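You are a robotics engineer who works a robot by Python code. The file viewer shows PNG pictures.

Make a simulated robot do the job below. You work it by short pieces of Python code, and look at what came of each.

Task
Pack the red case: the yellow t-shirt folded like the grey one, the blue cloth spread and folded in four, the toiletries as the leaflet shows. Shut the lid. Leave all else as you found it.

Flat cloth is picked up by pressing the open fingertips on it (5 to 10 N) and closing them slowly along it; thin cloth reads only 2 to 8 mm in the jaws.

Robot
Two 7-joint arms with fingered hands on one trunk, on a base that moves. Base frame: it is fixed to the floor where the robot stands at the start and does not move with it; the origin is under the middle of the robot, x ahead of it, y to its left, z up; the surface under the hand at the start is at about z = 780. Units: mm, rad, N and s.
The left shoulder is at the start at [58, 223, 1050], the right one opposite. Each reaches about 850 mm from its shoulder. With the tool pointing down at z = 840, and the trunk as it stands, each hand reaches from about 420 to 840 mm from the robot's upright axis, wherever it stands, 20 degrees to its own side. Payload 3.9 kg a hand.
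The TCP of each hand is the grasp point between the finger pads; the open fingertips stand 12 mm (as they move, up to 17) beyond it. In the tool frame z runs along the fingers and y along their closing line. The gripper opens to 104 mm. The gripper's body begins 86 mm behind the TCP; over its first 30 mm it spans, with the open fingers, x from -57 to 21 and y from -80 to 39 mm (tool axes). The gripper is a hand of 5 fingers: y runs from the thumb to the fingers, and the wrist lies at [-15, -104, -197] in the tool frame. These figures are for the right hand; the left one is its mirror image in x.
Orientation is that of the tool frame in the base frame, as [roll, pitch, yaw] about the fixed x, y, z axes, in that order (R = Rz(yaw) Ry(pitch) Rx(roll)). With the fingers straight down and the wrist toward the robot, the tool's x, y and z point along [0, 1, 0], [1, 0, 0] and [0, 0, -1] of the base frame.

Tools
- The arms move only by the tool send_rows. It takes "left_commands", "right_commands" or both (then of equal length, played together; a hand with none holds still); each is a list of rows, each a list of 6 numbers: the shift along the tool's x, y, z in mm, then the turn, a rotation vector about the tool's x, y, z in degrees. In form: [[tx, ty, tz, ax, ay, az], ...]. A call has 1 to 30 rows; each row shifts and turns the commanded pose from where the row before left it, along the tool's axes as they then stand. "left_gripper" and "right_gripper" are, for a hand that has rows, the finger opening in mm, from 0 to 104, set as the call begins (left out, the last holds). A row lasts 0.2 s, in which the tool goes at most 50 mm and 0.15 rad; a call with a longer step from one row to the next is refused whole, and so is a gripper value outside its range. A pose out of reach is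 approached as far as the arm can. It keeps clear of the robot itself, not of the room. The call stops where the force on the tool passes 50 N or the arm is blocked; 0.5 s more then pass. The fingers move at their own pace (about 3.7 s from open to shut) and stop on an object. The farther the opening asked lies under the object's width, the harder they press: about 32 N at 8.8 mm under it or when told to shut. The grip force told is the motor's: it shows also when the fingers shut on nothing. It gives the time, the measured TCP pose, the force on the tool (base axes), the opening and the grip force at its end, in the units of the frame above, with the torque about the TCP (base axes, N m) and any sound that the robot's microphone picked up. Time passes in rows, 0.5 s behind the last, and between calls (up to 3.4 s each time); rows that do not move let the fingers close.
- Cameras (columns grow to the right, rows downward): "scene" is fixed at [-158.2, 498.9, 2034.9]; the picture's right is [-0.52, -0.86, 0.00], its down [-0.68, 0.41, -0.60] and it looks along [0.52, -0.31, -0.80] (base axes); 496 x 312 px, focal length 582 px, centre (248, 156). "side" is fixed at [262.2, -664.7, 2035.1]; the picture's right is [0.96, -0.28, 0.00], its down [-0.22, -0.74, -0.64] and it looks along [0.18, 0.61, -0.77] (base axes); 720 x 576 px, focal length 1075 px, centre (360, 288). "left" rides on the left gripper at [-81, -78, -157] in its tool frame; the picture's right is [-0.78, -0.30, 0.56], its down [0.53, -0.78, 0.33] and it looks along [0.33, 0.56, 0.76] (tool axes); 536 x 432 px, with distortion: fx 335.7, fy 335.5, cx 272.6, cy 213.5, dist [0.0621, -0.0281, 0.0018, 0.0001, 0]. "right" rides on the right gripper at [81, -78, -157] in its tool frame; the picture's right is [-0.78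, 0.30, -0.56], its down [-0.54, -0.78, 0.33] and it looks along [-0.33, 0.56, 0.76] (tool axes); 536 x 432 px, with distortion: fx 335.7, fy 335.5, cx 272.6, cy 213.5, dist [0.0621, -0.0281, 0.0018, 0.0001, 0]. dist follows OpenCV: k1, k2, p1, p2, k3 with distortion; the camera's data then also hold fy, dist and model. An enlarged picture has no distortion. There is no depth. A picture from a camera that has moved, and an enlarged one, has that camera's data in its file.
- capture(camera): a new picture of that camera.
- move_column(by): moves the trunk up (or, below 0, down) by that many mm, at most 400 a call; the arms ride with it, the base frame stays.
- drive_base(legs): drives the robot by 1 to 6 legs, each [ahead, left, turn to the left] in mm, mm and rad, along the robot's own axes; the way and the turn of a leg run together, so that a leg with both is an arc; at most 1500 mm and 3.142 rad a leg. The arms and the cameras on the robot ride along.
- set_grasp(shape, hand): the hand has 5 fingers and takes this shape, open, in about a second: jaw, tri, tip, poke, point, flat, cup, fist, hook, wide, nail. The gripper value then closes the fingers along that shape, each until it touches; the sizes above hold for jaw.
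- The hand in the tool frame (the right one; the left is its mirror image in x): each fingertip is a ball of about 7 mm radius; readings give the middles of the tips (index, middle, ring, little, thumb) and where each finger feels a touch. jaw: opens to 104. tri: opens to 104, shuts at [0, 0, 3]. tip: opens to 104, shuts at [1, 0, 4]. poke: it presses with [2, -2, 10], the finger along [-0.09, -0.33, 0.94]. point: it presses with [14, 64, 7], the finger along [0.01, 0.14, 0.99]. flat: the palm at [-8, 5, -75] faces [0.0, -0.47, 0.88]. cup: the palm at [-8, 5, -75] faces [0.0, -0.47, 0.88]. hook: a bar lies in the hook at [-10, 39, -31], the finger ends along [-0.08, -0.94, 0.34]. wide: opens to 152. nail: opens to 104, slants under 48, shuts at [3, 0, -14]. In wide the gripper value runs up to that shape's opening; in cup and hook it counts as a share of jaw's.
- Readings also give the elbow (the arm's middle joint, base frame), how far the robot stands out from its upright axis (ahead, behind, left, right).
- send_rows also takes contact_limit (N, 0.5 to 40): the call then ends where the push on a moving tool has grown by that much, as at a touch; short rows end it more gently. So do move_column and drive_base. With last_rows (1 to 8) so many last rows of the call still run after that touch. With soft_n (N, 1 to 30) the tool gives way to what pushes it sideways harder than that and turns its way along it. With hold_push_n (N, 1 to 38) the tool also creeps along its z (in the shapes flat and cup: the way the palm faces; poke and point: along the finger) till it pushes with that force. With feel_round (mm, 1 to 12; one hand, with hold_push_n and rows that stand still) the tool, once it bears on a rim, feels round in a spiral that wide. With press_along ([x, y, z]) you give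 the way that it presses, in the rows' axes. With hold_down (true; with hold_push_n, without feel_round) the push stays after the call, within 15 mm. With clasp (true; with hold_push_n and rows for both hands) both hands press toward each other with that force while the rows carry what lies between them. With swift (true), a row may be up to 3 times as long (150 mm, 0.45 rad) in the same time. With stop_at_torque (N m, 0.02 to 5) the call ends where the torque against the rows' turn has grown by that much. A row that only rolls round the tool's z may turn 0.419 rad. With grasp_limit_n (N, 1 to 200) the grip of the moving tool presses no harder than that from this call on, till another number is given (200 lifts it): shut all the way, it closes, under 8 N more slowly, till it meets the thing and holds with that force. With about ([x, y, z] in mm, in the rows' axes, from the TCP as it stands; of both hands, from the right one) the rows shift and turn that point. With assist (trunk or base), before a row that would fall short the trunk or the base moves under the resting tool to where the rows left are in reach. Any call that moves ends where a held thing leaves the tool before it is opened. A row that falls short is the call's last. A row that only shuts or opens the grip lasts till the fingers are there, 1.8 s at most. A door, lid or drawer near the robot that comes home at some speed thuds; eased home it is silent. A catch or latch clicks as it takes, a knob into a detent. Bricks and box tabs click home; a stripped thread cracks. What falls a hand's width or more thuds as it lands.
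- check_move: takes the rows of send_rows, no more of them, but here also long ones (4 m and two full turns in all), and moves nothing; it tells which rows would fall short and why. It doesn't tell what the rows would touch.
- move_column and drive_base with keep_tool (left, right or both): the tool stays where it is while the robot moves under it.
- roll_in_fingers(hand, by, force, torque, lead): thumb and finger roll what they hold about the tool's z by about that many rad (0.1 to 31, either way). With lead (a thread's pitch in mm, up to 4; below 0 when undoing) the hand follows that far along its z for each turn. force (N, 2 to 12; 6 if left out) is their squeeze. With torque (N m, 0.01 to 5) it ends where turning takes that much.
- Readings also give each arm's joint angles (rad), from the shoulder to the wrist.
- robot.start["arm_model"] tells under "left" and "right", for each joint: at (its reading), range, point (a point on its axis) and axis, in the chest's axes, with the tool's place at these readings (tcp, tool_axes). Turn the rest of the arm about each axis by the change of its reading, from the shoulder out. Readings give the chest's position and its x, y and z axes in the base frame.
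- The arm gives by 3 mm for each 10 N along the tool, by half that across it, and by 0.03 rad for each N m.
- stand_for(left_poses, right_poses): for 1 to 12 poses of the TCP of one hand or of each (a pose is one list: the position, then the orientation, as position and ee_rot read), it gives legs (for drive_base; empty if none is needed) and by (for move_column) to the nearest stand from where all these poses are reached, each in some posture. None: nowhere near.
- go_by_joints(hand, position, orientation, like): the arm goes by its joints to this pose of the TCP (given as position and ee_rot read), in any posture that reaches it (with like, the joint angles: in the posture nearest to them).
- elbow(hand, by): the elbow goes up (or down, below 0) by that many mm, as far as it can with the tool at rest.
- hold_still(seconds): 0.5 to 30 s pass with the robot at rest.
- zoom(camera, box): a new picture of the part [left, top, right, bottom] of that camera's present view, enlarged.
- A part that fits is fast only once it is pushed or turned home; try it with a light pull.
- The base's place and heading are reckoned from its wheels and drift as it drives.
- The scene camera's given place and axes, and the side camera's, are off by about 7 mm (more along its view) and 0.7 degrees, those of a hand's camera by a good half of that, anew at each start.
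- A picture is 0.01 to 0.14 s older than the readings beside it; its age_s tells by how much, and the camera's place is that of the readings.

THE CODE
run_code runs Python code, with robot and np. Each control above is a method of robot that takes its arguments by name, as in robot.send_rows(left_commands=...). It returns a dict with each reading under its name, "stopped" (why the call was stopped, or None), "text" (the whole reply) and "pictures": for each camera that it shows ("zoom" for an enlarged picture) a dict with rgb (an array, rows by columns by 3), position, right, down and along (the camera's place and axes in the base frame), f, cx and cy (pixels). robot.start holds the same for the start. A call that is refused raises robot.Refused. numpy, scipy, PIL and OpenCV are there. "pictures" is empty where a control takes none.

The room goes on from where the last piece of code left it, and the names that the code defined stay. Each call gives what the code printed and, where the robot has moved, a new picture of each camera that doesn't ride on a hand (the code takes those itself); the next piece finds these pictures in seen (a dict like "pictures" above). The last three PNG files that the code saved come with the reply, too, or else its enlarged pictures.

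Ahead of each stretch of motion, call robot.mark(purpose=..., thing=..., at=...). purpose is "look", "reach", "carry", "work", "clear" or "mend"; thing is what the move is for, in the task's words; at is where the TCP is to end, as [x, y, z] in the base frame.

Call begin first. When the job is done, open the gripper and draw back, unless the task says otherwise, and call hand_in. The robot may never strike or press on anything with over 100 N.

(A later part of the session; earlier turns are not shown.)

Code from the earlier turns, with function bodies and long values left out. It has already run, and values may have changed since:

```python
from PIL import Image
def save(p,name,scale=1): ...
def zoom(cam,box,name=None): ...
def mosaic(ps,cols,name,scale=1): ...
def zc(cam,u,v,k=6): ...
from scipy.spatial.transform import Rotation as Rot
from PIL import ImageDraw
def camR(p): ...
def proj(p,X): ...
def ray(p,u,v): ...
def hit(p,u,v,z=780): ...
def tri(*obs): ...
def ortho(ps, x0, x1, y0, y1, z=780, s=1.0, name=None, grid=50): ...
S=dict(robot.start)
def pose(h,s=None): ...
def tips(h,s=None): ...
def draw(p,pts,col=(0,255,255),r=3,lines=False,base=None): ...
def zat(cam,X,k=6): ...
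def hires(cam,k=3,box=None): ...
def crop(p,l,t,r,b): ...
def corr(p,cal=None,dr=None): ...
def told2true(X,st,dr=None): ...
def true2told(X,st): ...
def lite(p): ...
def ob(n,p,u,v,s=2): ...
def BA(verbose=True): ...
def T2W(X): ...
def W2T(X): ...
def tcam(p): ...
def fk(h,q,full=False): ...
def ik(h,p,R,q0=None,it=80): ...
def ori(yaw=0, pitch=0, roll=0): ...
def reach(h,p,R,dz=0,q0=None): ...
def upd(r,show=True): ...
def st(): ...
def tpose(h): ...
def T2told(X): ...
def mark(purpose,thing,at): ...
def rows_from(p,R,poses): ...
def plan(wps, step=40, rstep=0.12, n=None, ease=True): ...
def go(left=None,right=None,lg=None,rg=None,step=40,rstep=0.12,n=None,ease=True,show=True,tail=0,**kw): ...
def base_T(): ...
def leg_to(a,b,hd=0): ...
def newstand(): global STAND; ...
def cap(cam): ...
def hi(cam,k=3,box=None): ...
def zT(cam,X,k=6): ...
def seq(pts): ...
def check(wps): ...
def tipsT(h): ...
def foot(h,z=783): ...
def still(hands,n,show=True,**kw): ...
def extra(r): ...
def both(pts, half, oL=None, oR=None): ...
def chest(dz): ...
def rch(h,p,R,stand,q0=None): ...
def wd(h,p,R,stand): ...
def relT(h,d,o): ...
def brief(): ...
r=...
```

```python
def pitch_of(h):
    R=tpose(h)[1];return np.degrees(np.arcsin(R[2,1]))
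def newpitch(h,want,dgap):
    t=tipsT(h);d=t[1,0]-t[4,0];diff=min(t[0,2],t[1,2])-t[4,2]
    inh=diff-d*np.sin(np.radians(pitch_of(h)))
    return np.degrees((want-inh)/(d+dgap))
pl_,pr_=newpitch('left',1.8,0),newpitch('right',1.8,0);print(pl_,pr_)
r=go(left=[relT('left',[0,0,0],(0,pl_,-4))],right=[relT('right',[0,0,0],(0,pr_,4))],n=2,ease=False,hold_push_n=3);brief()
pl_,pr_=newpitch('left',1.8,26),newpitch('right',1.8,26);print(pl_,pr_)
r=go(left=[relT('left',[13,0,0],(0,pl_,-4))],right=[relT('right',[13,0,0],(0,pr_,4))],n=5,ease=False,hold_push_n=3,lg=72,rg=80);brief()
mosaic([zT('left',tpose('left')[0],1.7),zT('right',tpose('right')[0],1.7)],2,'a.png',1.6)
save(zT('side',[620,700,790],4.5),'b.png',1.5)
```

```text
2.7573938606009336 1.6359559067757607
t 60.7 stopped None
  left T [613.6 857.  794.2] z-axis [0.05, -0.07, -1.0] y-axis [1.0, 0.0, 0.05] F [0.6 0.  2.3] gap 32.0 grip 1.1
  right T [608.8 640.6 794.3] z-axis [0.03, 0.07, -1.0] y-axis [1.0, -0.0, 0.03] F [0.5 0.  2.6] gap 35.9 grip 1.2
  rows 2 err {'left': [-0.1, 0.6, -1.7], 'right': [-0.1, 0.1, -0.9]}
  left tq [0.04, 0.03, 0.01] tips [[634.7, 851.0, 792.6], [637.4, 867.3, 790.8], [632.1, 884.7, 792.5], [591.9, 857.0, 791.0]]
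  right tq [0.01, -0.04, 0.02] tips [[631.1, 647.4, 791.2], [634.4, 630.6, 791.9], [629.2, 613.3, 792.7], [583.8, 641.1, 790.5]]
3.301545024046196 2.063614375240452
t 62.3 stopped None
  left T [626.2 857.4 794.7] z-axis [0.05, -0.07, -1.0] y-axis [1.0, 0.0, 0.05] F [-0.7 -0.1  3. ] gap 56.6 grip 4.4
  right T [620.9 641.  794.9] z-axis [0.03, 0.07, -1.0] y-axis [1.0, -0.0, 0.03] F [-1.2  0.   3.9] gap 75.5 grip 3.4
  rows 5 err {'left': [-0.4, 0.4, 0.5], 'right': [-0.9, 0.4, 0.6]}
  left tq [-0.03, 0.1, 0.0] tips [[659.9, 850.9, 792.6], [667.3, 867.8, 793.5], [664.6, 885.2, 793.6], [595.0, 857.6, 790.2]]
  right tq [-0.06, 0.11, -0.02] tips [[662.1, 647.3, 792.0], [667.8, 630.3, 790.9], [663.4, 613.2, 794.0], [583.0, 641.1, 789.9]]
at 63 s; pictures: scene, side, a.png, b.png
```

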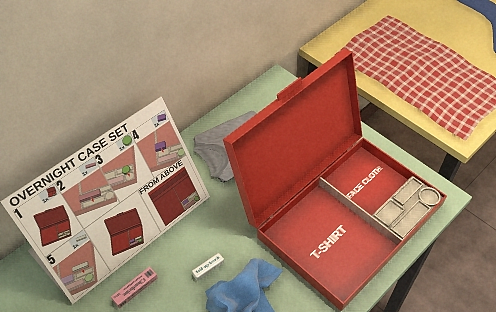

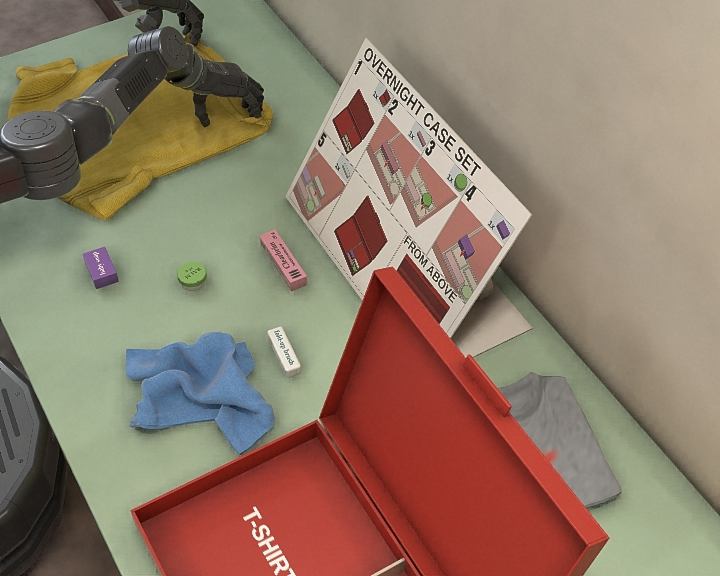

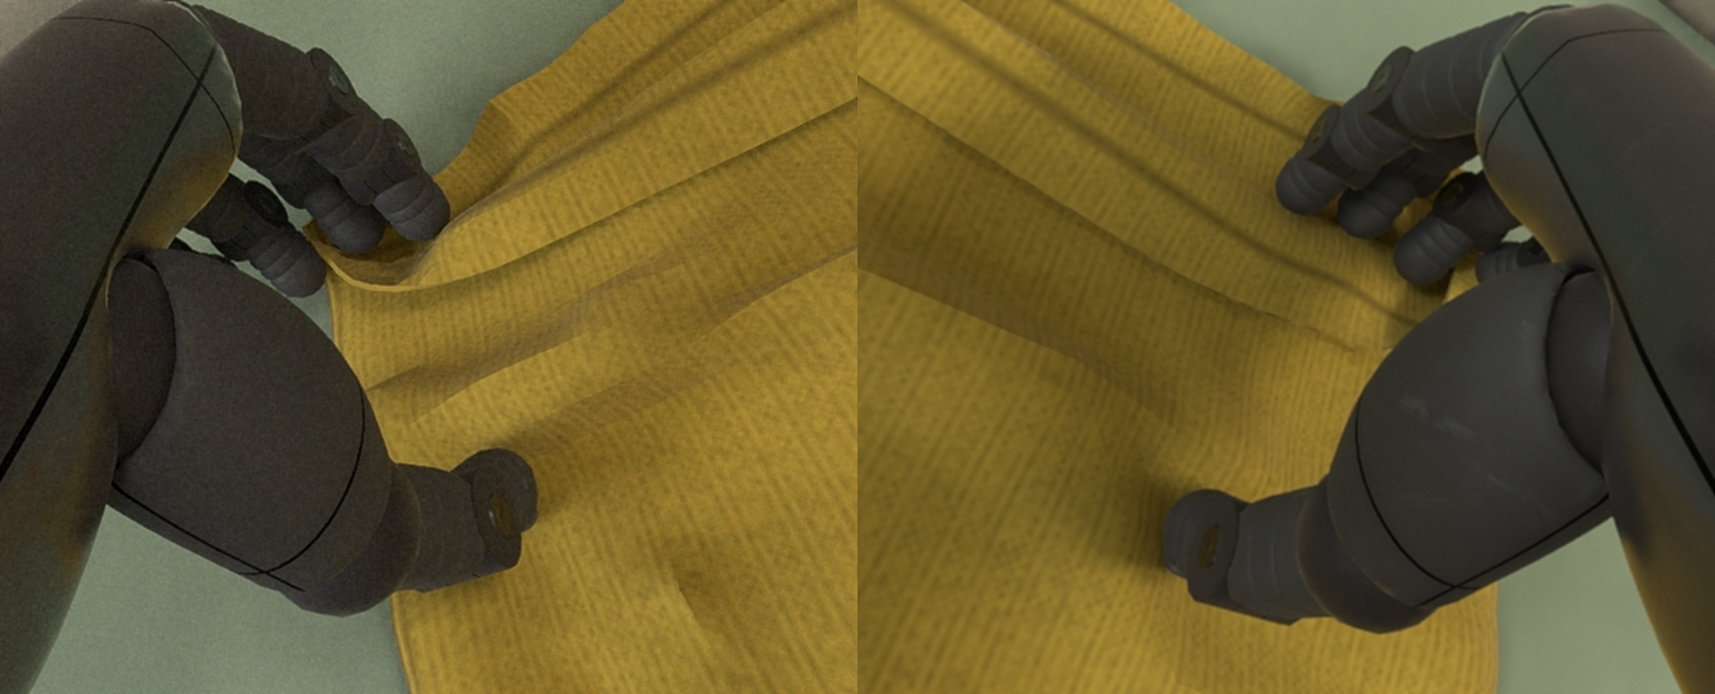

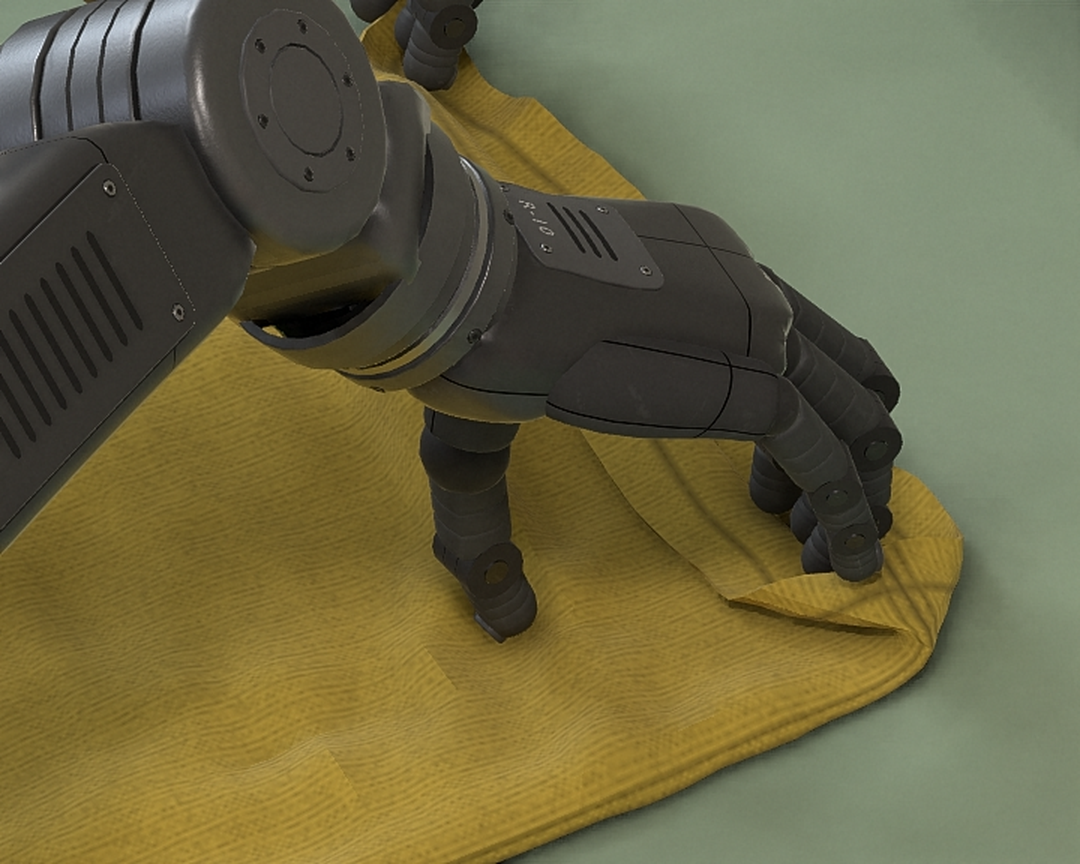

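```python
mark('mend','yellow t-shirt',[640,875,850])
r=go(left=seq([([632,860,812],(0,5,-4)),([640,875,855],(0,8,0))]),right=seq([([627,636,812],(0,5,4)),([635,600,855],(0,10,0))]),step=15)
pl=hi('left',2,[200,150,536,432]);pr=hi('right',2,[0,150,340,432]);ps=hi('side',6,[150,30,290,165])
mosaic([pl,pr],2,'a.png',1.3)
save(ps,'b.png',1.4)
ortho([tcam(ps),tcam(pl),tcam(pr)],560,740,530,930,787,4,'c.png',25);
```

```text
t 64.8 stopped None
  left T [639.8 874.9 853.8] z-axis [0.14, 0.0, -0.99] y-axis [0.99, -0.0, 0.14] F [0.  0.  0.1] gap 70.8 grip 0.0
  right T [635.9 600.1 853.5] z-axis [0.18, -0.0, -0.98] y-axis [0.98, 0.01, 0.18] F [-0.1  0.1  0.2] gap 80.8 grip 0.0
  rows 8 err {'left': [-0.2, -0.1, -1.2], 'right': [0.9, 0.1, -1.5]}
at 65 s; pictures: scene, side, a.png, b.png, c.png
```

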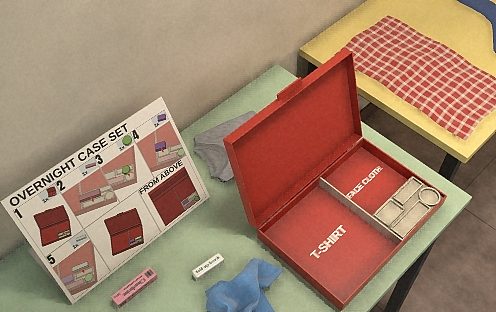

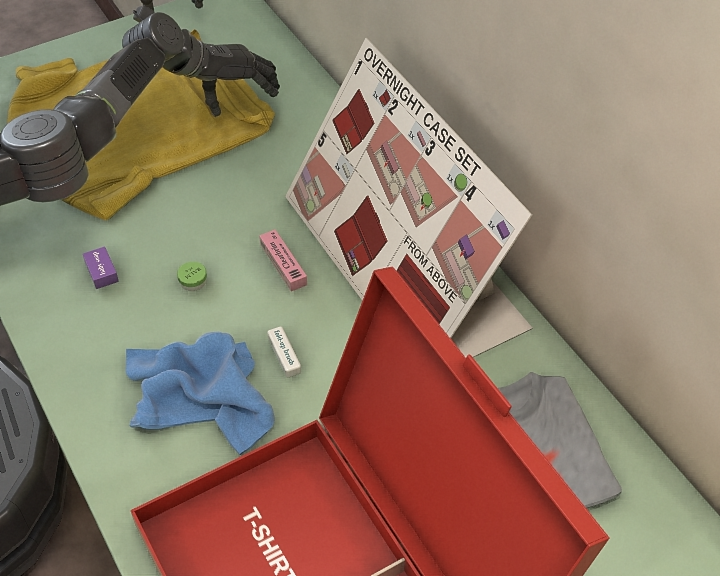

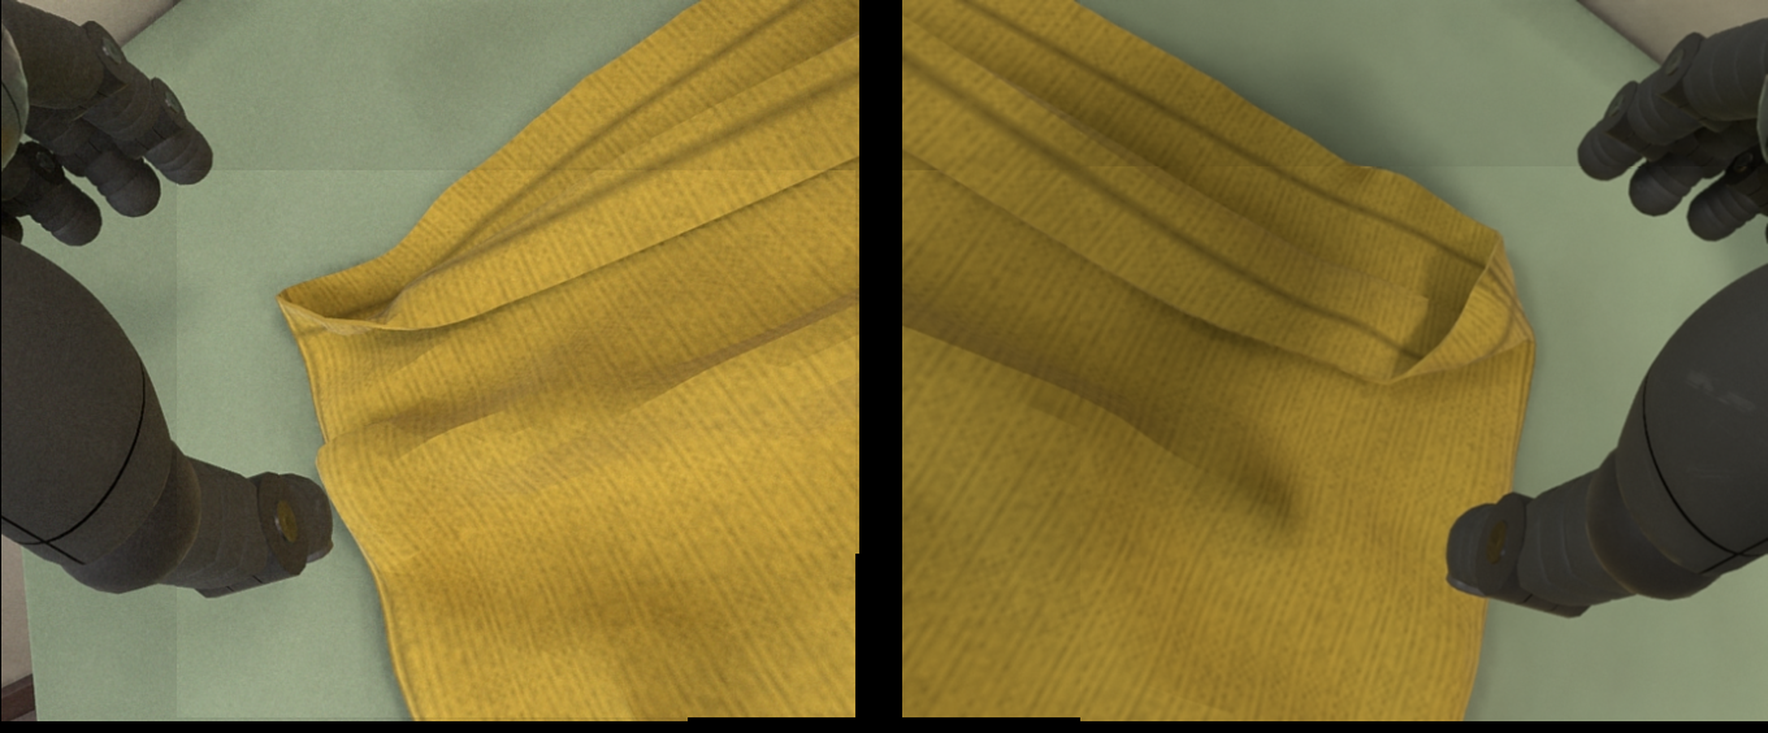

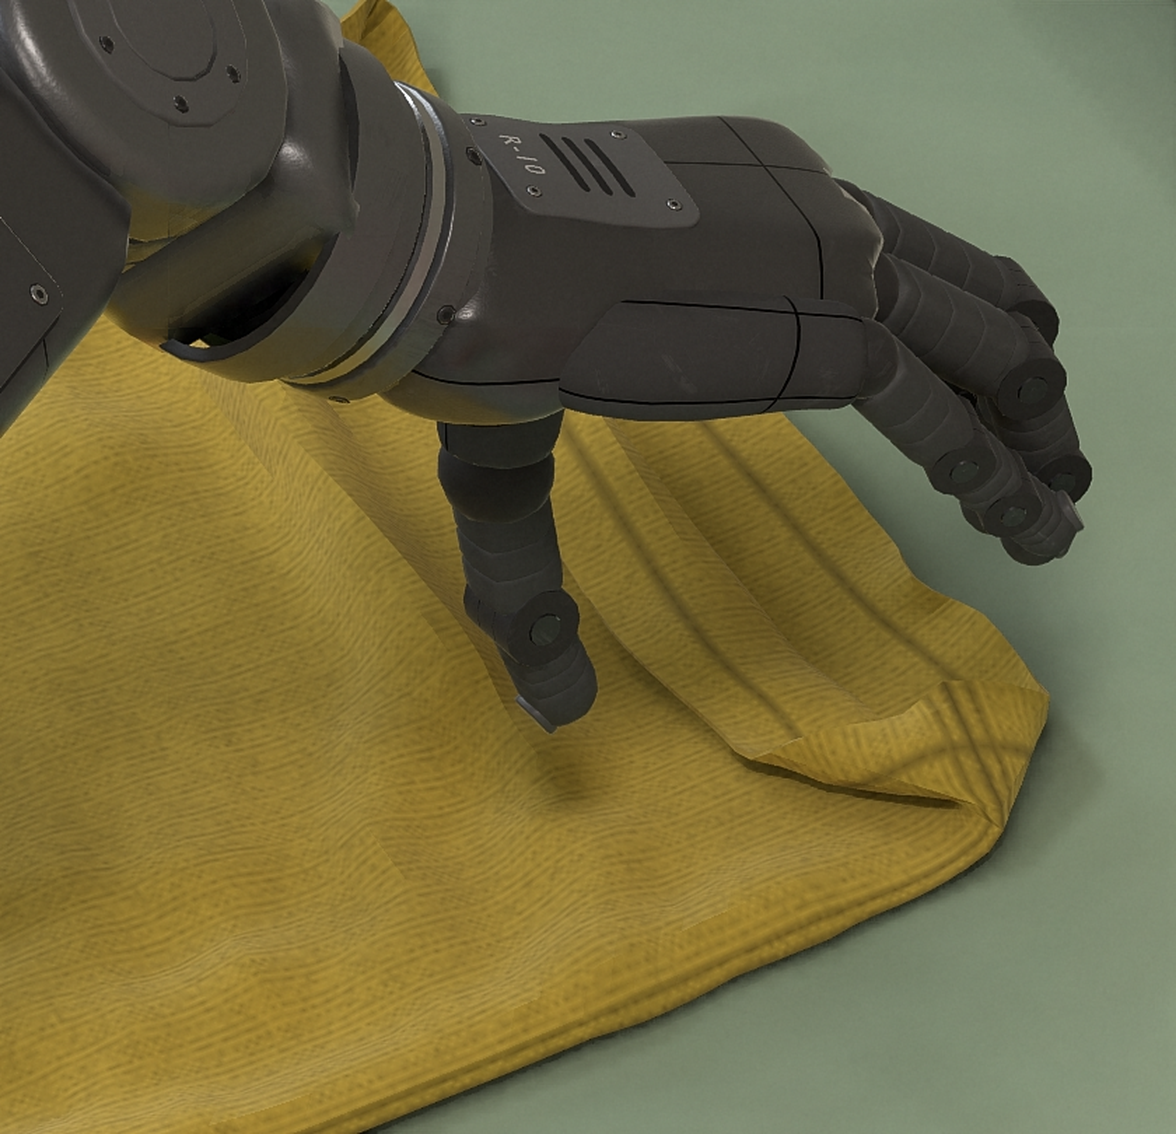

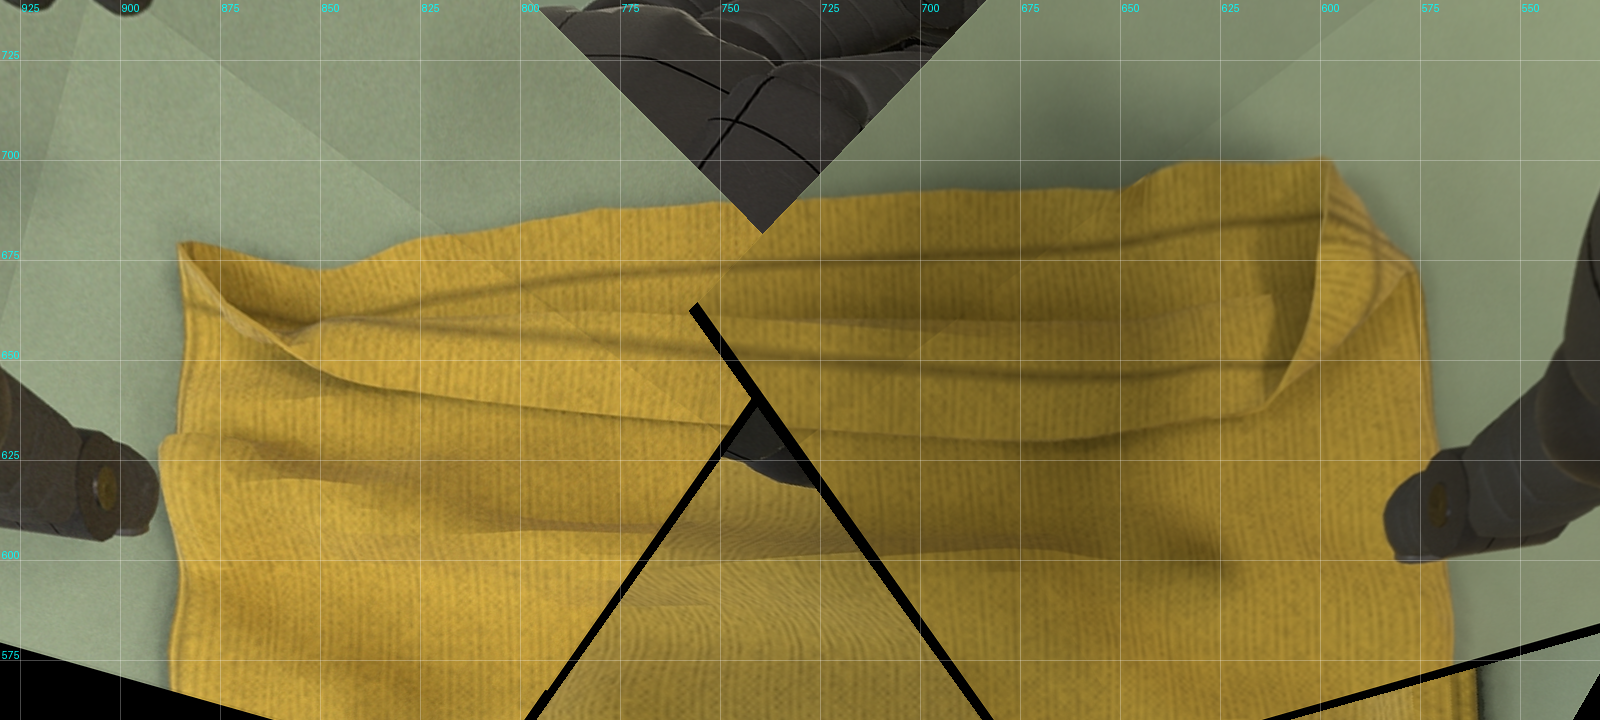

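```python
p=hi('side',4,[0,20,300,240]);save(p,'a.png',1.3)
ortho(tcam(p),200,740,480,1000,784,2.5,'b.png',50);
```

```text
at 65 s; pictures: a.png, b.png
```

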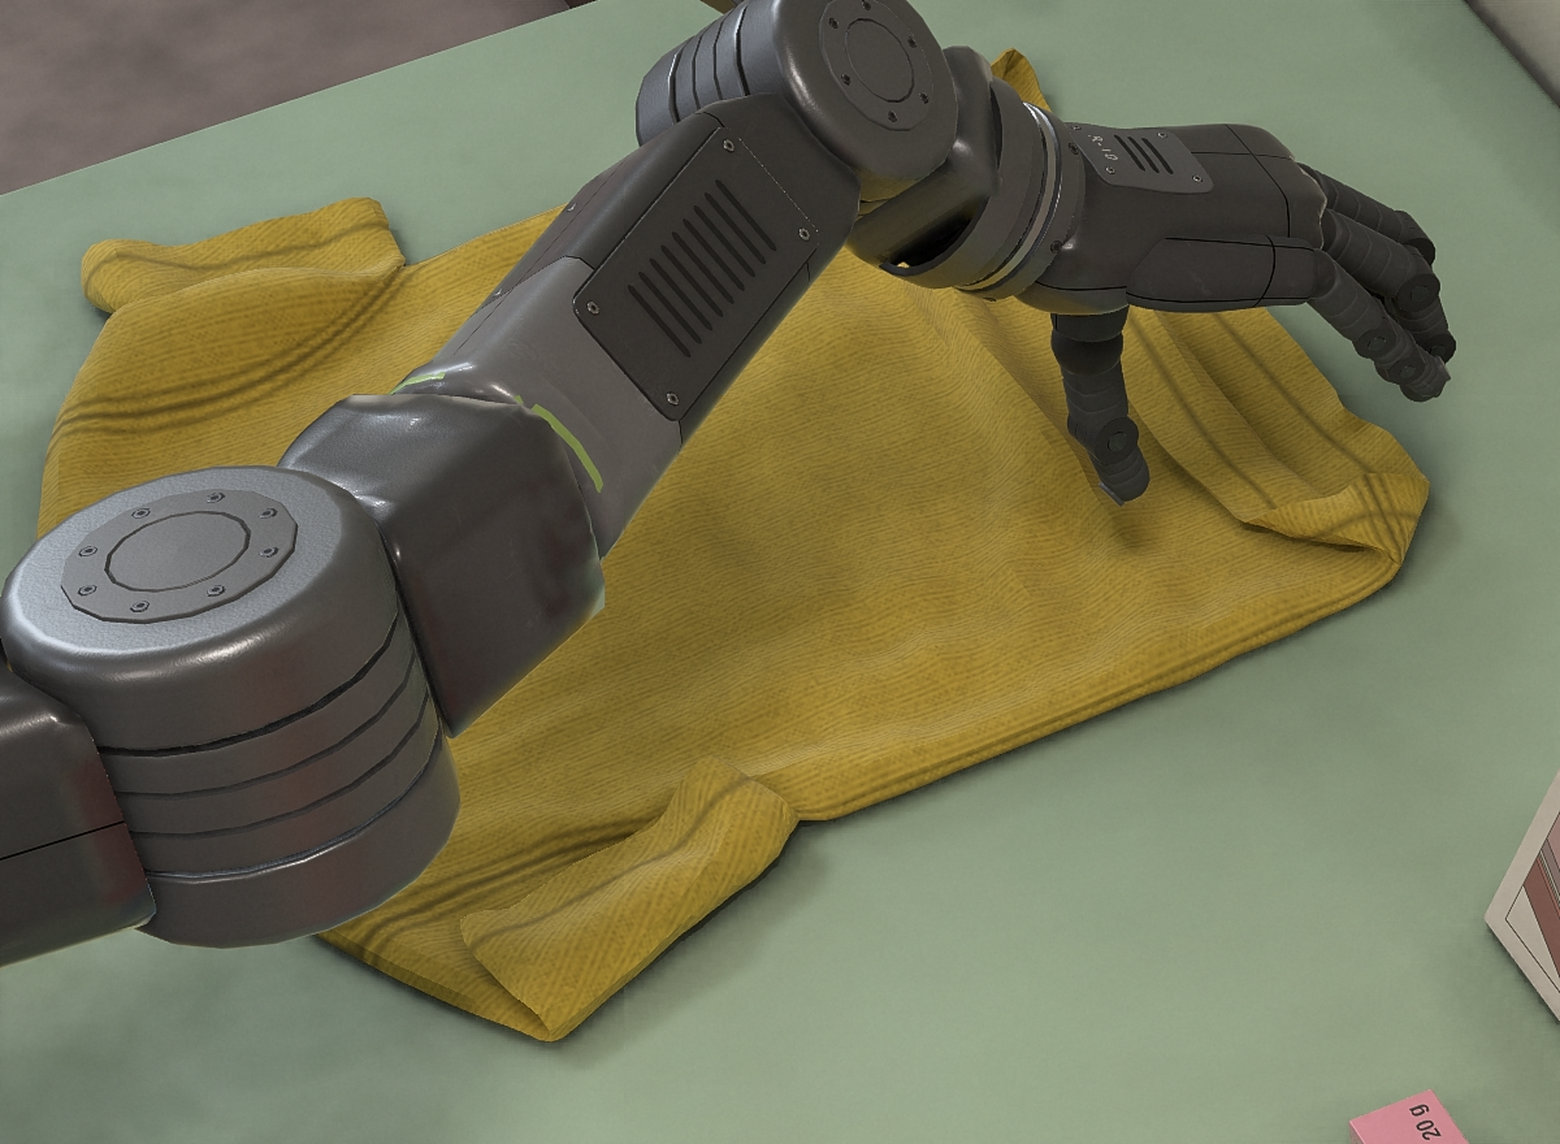

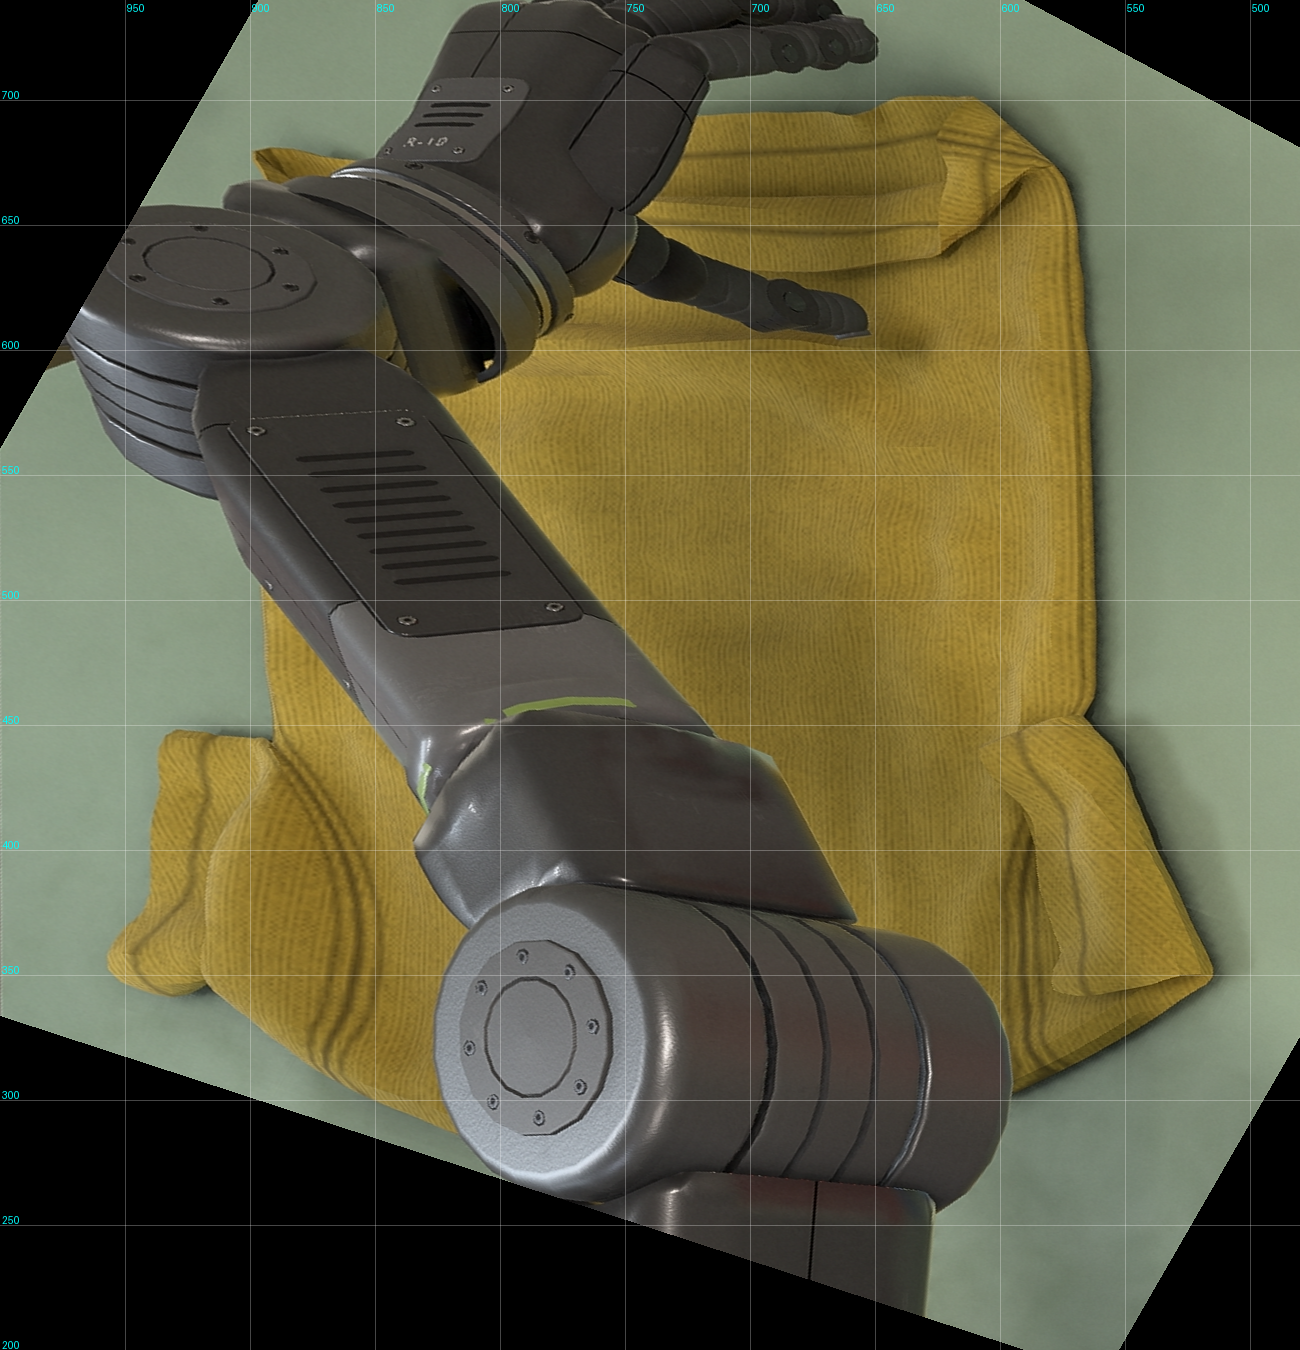

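```python
mark('reach','yellow t-shirt',[650,579,795])
r=upd(robot.drive_base(legs=[leg_to(-50,662,-7)]));newstand();print(base_T())
def RX(d): return Rot.from_euler('x',d,degrees=True).as_matrix()
def arc(p0,bf,bend,z_end,R0,roll,n=6,hs=0.85,da=0):
    # half ellipse from p0 over the line b=bf to b=bend; the hand rolls about a
    out=[];p0=np.array(p0,float);r=abs(bf-p0[1])
    for k in range(1,n+1):
        f=k/n;th=np.pi*f
        b=p0[1]+(bend-p0[1])*(1-np.cos(th))/2
        z=p0[2]+(z_end-p0[2])*f+max(hs*r-(z_end-p0[2])/2-8,12)*np.sin(th)
        out.append((np.array([p0[0]+da*f,b,z]),RX(roll*f)@R0))
    return out
AL=arc([637,579,794],642,698,810,ori(-10,1.5),-32);AR=arc([374,538,796],642,744,806,ori(26,1.5),-35)
check({'left':seq([([650,579,840],(-10,1.5)),([650,579,794],(-10,1.5))])+AL,'right':seq([([369,535,840],(26,1.5)),([369,535,796],(26,1.5))])+AR})
```

```text
t 66.5 stopped None
  left T [697.2 854.1 854.5] z-axis [0.14, -0.0, -0.99] y-axis [0.99, -0.03, 0.14] F [-0.1  0.   0.1] gap 70.8 grip 0.0
  right T [685.4 580.2 853.9] z-axis [0.18, -0.01, -0.98] y-axis [0.98, -0.02, 0.18] F [-0.4 -0.1  0. ] gap 80.8 grip 0.1
(array([-47.1, 664.4]), np.float64(-0.12077655098124412))
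every row is in reach
at 67 s; pictures: scene, side
```

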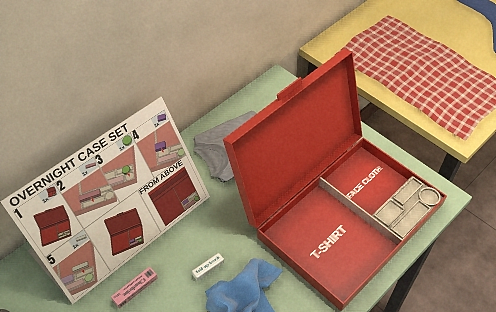

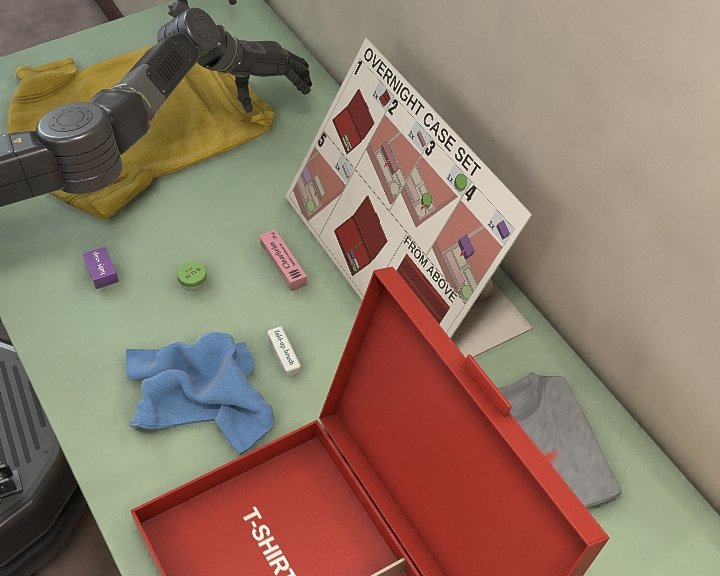

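```python
go(left=seq([([670,780,870],(-3,6)),([650,579,835],(-10,1.5))]),right=seq([([500,545,870],(12,4)),([369,535,835],(26,1.5))]),lg=26,rg=26,step=35)
def views(name='a.png',z=784,k=1):
    out=[]
    for h in('left','right'):
        p=cap(h) if k==1 else zT(h,tpose(h)[0]+[0,0,-20],k)
        out.append(draw(tcam(p),foot(h,z)))
    mosaic(out,2,name,1.6)
views()
def omark(img,x1,y1,s,pts,col=(255,0,255),r=4):
    im=Image.fromarray(img);d=ImageDraw.Draw(im)
    for p in pts:
        u,v=(y1-p[1])*s,(x1-p[0])*s;d.ellipse([u-r,v-r,u+r,v+r],outline=col,width=2)
    return np.array(im)
l,r_=hi('left',2,[200,100,536,432]),hi('right',2,[0,100,340,432]);ps=hi('side',4,[0,20,300,240])
ims=[omark(ortho(tcam(p),230,740,490,800,784,2,None,50),740,800,2,np.r_[foot('left'),foot('right')]) for p in (l,r_,ps)]
mosaic(ims,3,'b.png')
```

```text
t 70.8 stopped None
  left T [650.7 578.4 834.2] z-axis [0.03, -0.0, -1.0] y-axis [0.99, -0.17, 0.03] F [ 0.  -0.1  0. ] gap 26.0 grip 0.1
  right T [370.  535.2 834.1] z-axis [0.03, 0.01, -1.0] y-axis [0.9, 0.44, 0.03] F [-0.2  0.   0.2] gap 25.9 grip 0.1
  rows 14 err {'left': [0.7, -0.6, -0.8], 'right': [1.0, 0.2, -0.9]}
at 71 s; pictures: scene, side, a.png, b.png
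```

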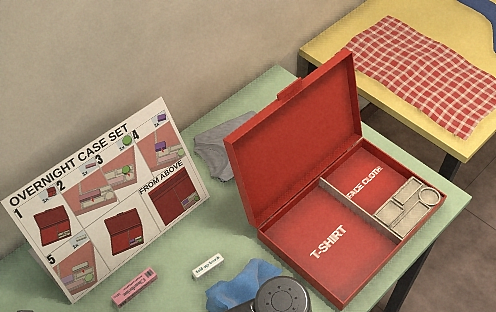

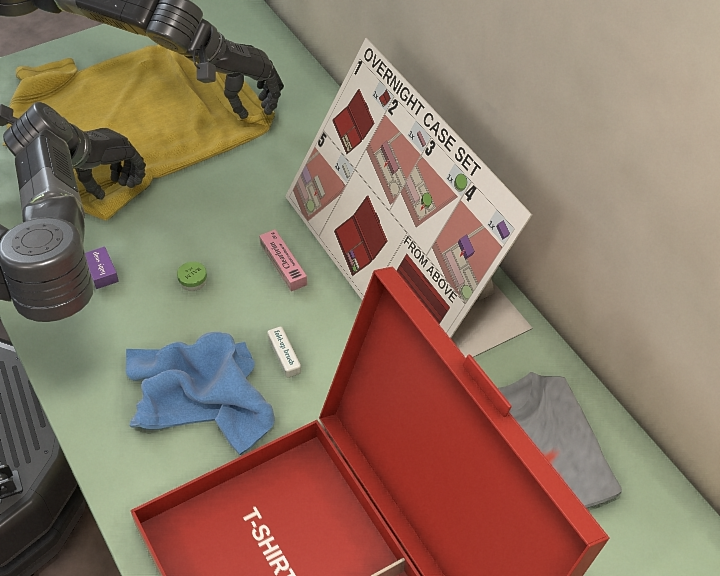

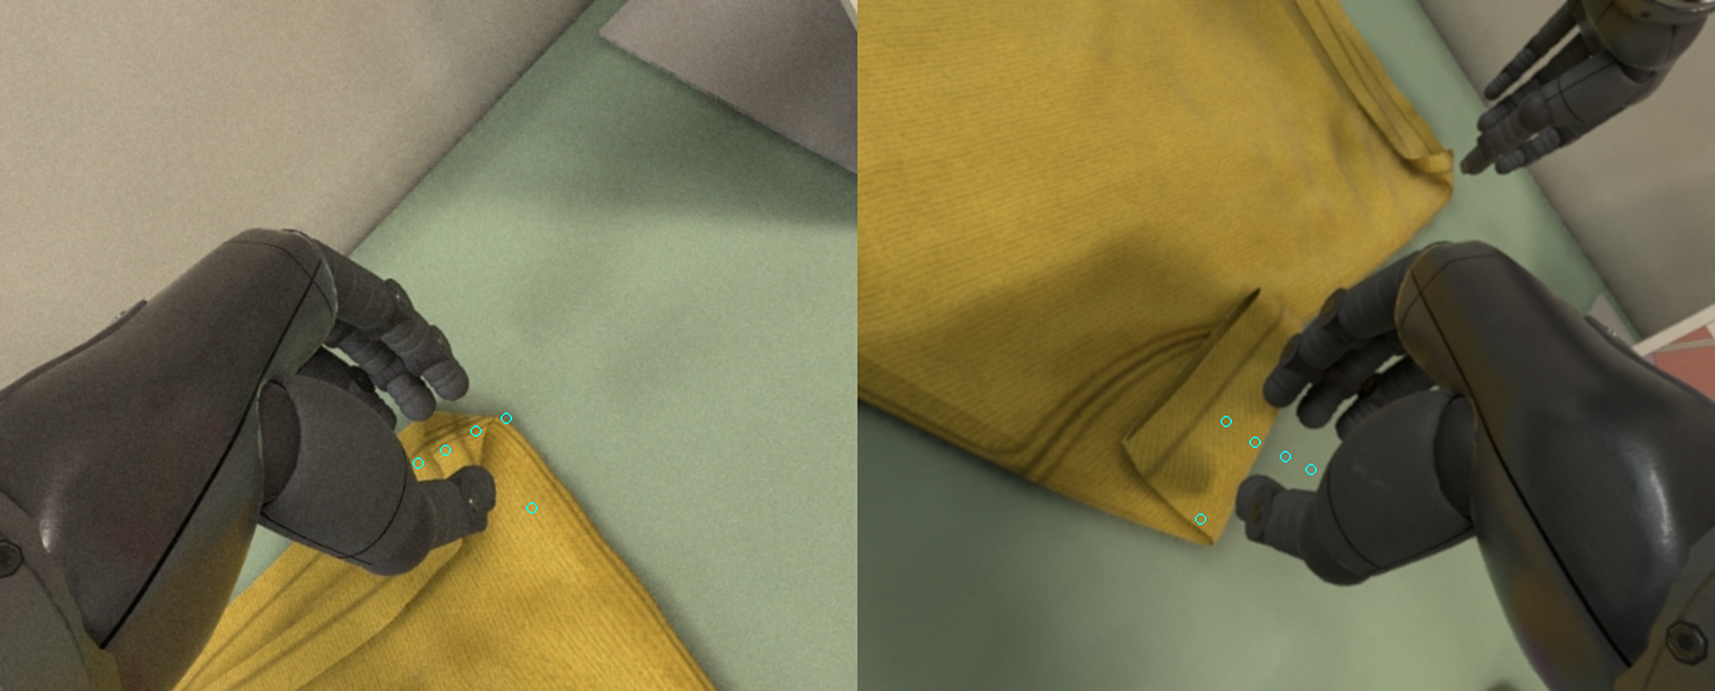

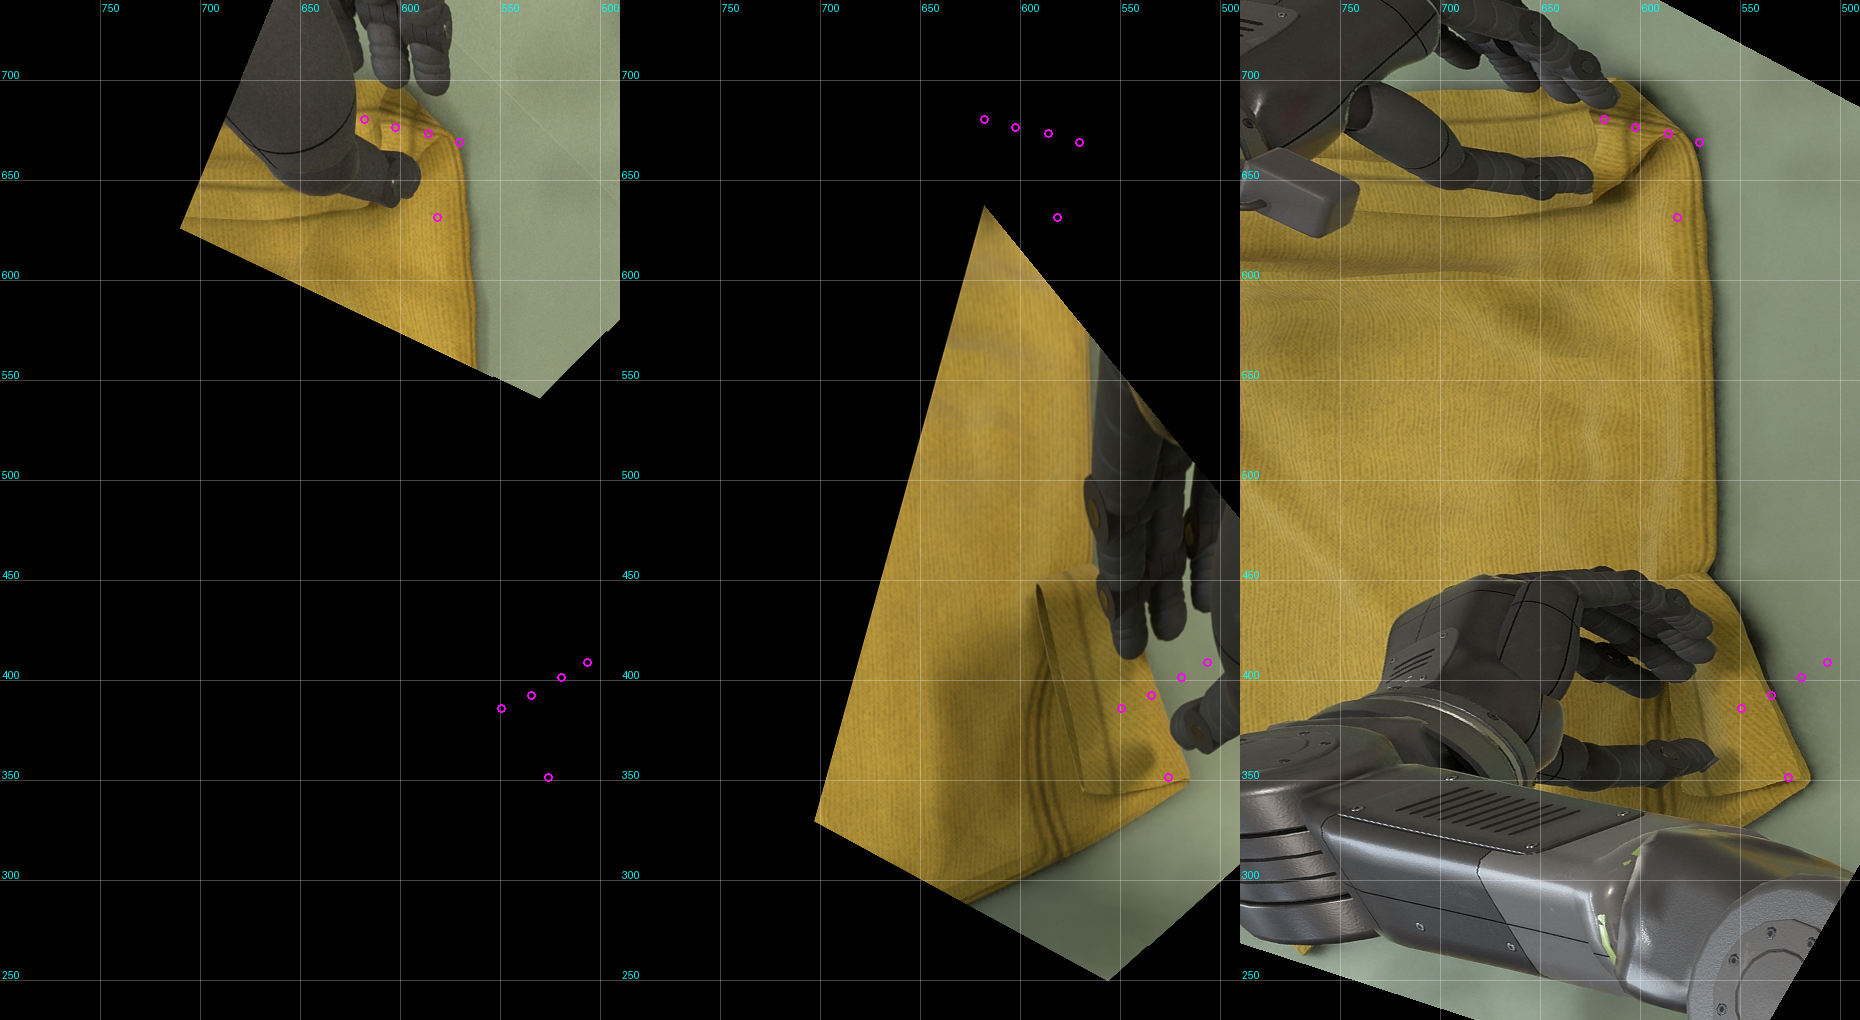

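```python
def pinch(shift,N=7,nrows=6):
    hs=list(shift)
    still(hs,4,False,hold_push_n=N)
    a={}
    for h in hs:
        R=tpose(h)[1];d=R.T@np.array(shift[h],float)/nrows
        a[h+'_commands']=[[float(d[0]),float(d[1]),0,0,0,0]]*nrows+[[0.]*6]*2;a[h+'_gripper']=0
    return upd(robot.send_rows(**a,hold_push_n=N))
go(left=seq([([649,578,799],(-3,1.5))]),right=seq([([371,535,801],(26,1.5))]),step=15)
r=pinch({'left':[-12,0,0],'right':[5,2,0]},nrows=5);brief()
mosaic([zT('left',tpose('left')[0],2.5),zT('right',tpose('right')[0],2.5)],2,'a.png',1.6)
```

```text
t 72.2 stopped None
  left T [648.6 578.  799.2] z-axis [0.03, 0.0, -1.0] y-axis [1.0, -0.06, 0.03] F [0.  0.1 0.3] gap 26.0 grip 0.0
  right T [369.7 534.7 801.1] z-axis [0.02, 0.01, -1.0] y-axis [0.9, 0.43, 0.02] F [-0.3  0.1  0.6] gap 25.9 grip 0.1
  rows 5 err {'left': [-0.4, -0.0, 0.2], 'right': [-1.3, -0.3, 0.1]}
t 75.7 stopped None
  left T [637.8 578.4 794. ] z-axis [0.03, 0.0, -1.0] y-axis [1.0, -0.06, 0.03] F [-0.1  0.1  7.3] gap 0.0 grip 31.6
  right T [374.9 537.5 796.3] z-axis [0.02, 0.01, -1.0] y-axis [0.9, 0.44, 0.02] F [-0.9 -0.6  5.6] gap 0.0 grip 31.9
  left tq [0.05, 0.0, -0.01] tips [[635.6, 571.1, 790.6], [642.5, 589.3, 790.2], [638.8, 606.8, 794.8], [632.8, 579.1, 789.8]]
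  right tq [-0.02, -0.01, 0.0] tips [[376.7, 545.1, 790.9], [385.8, 529.8, 792.1], [387.9, 512.4, 796.6], [366.1, 532.7, 792.6]]
at 76 s; pictures: scene, side, a.png
```

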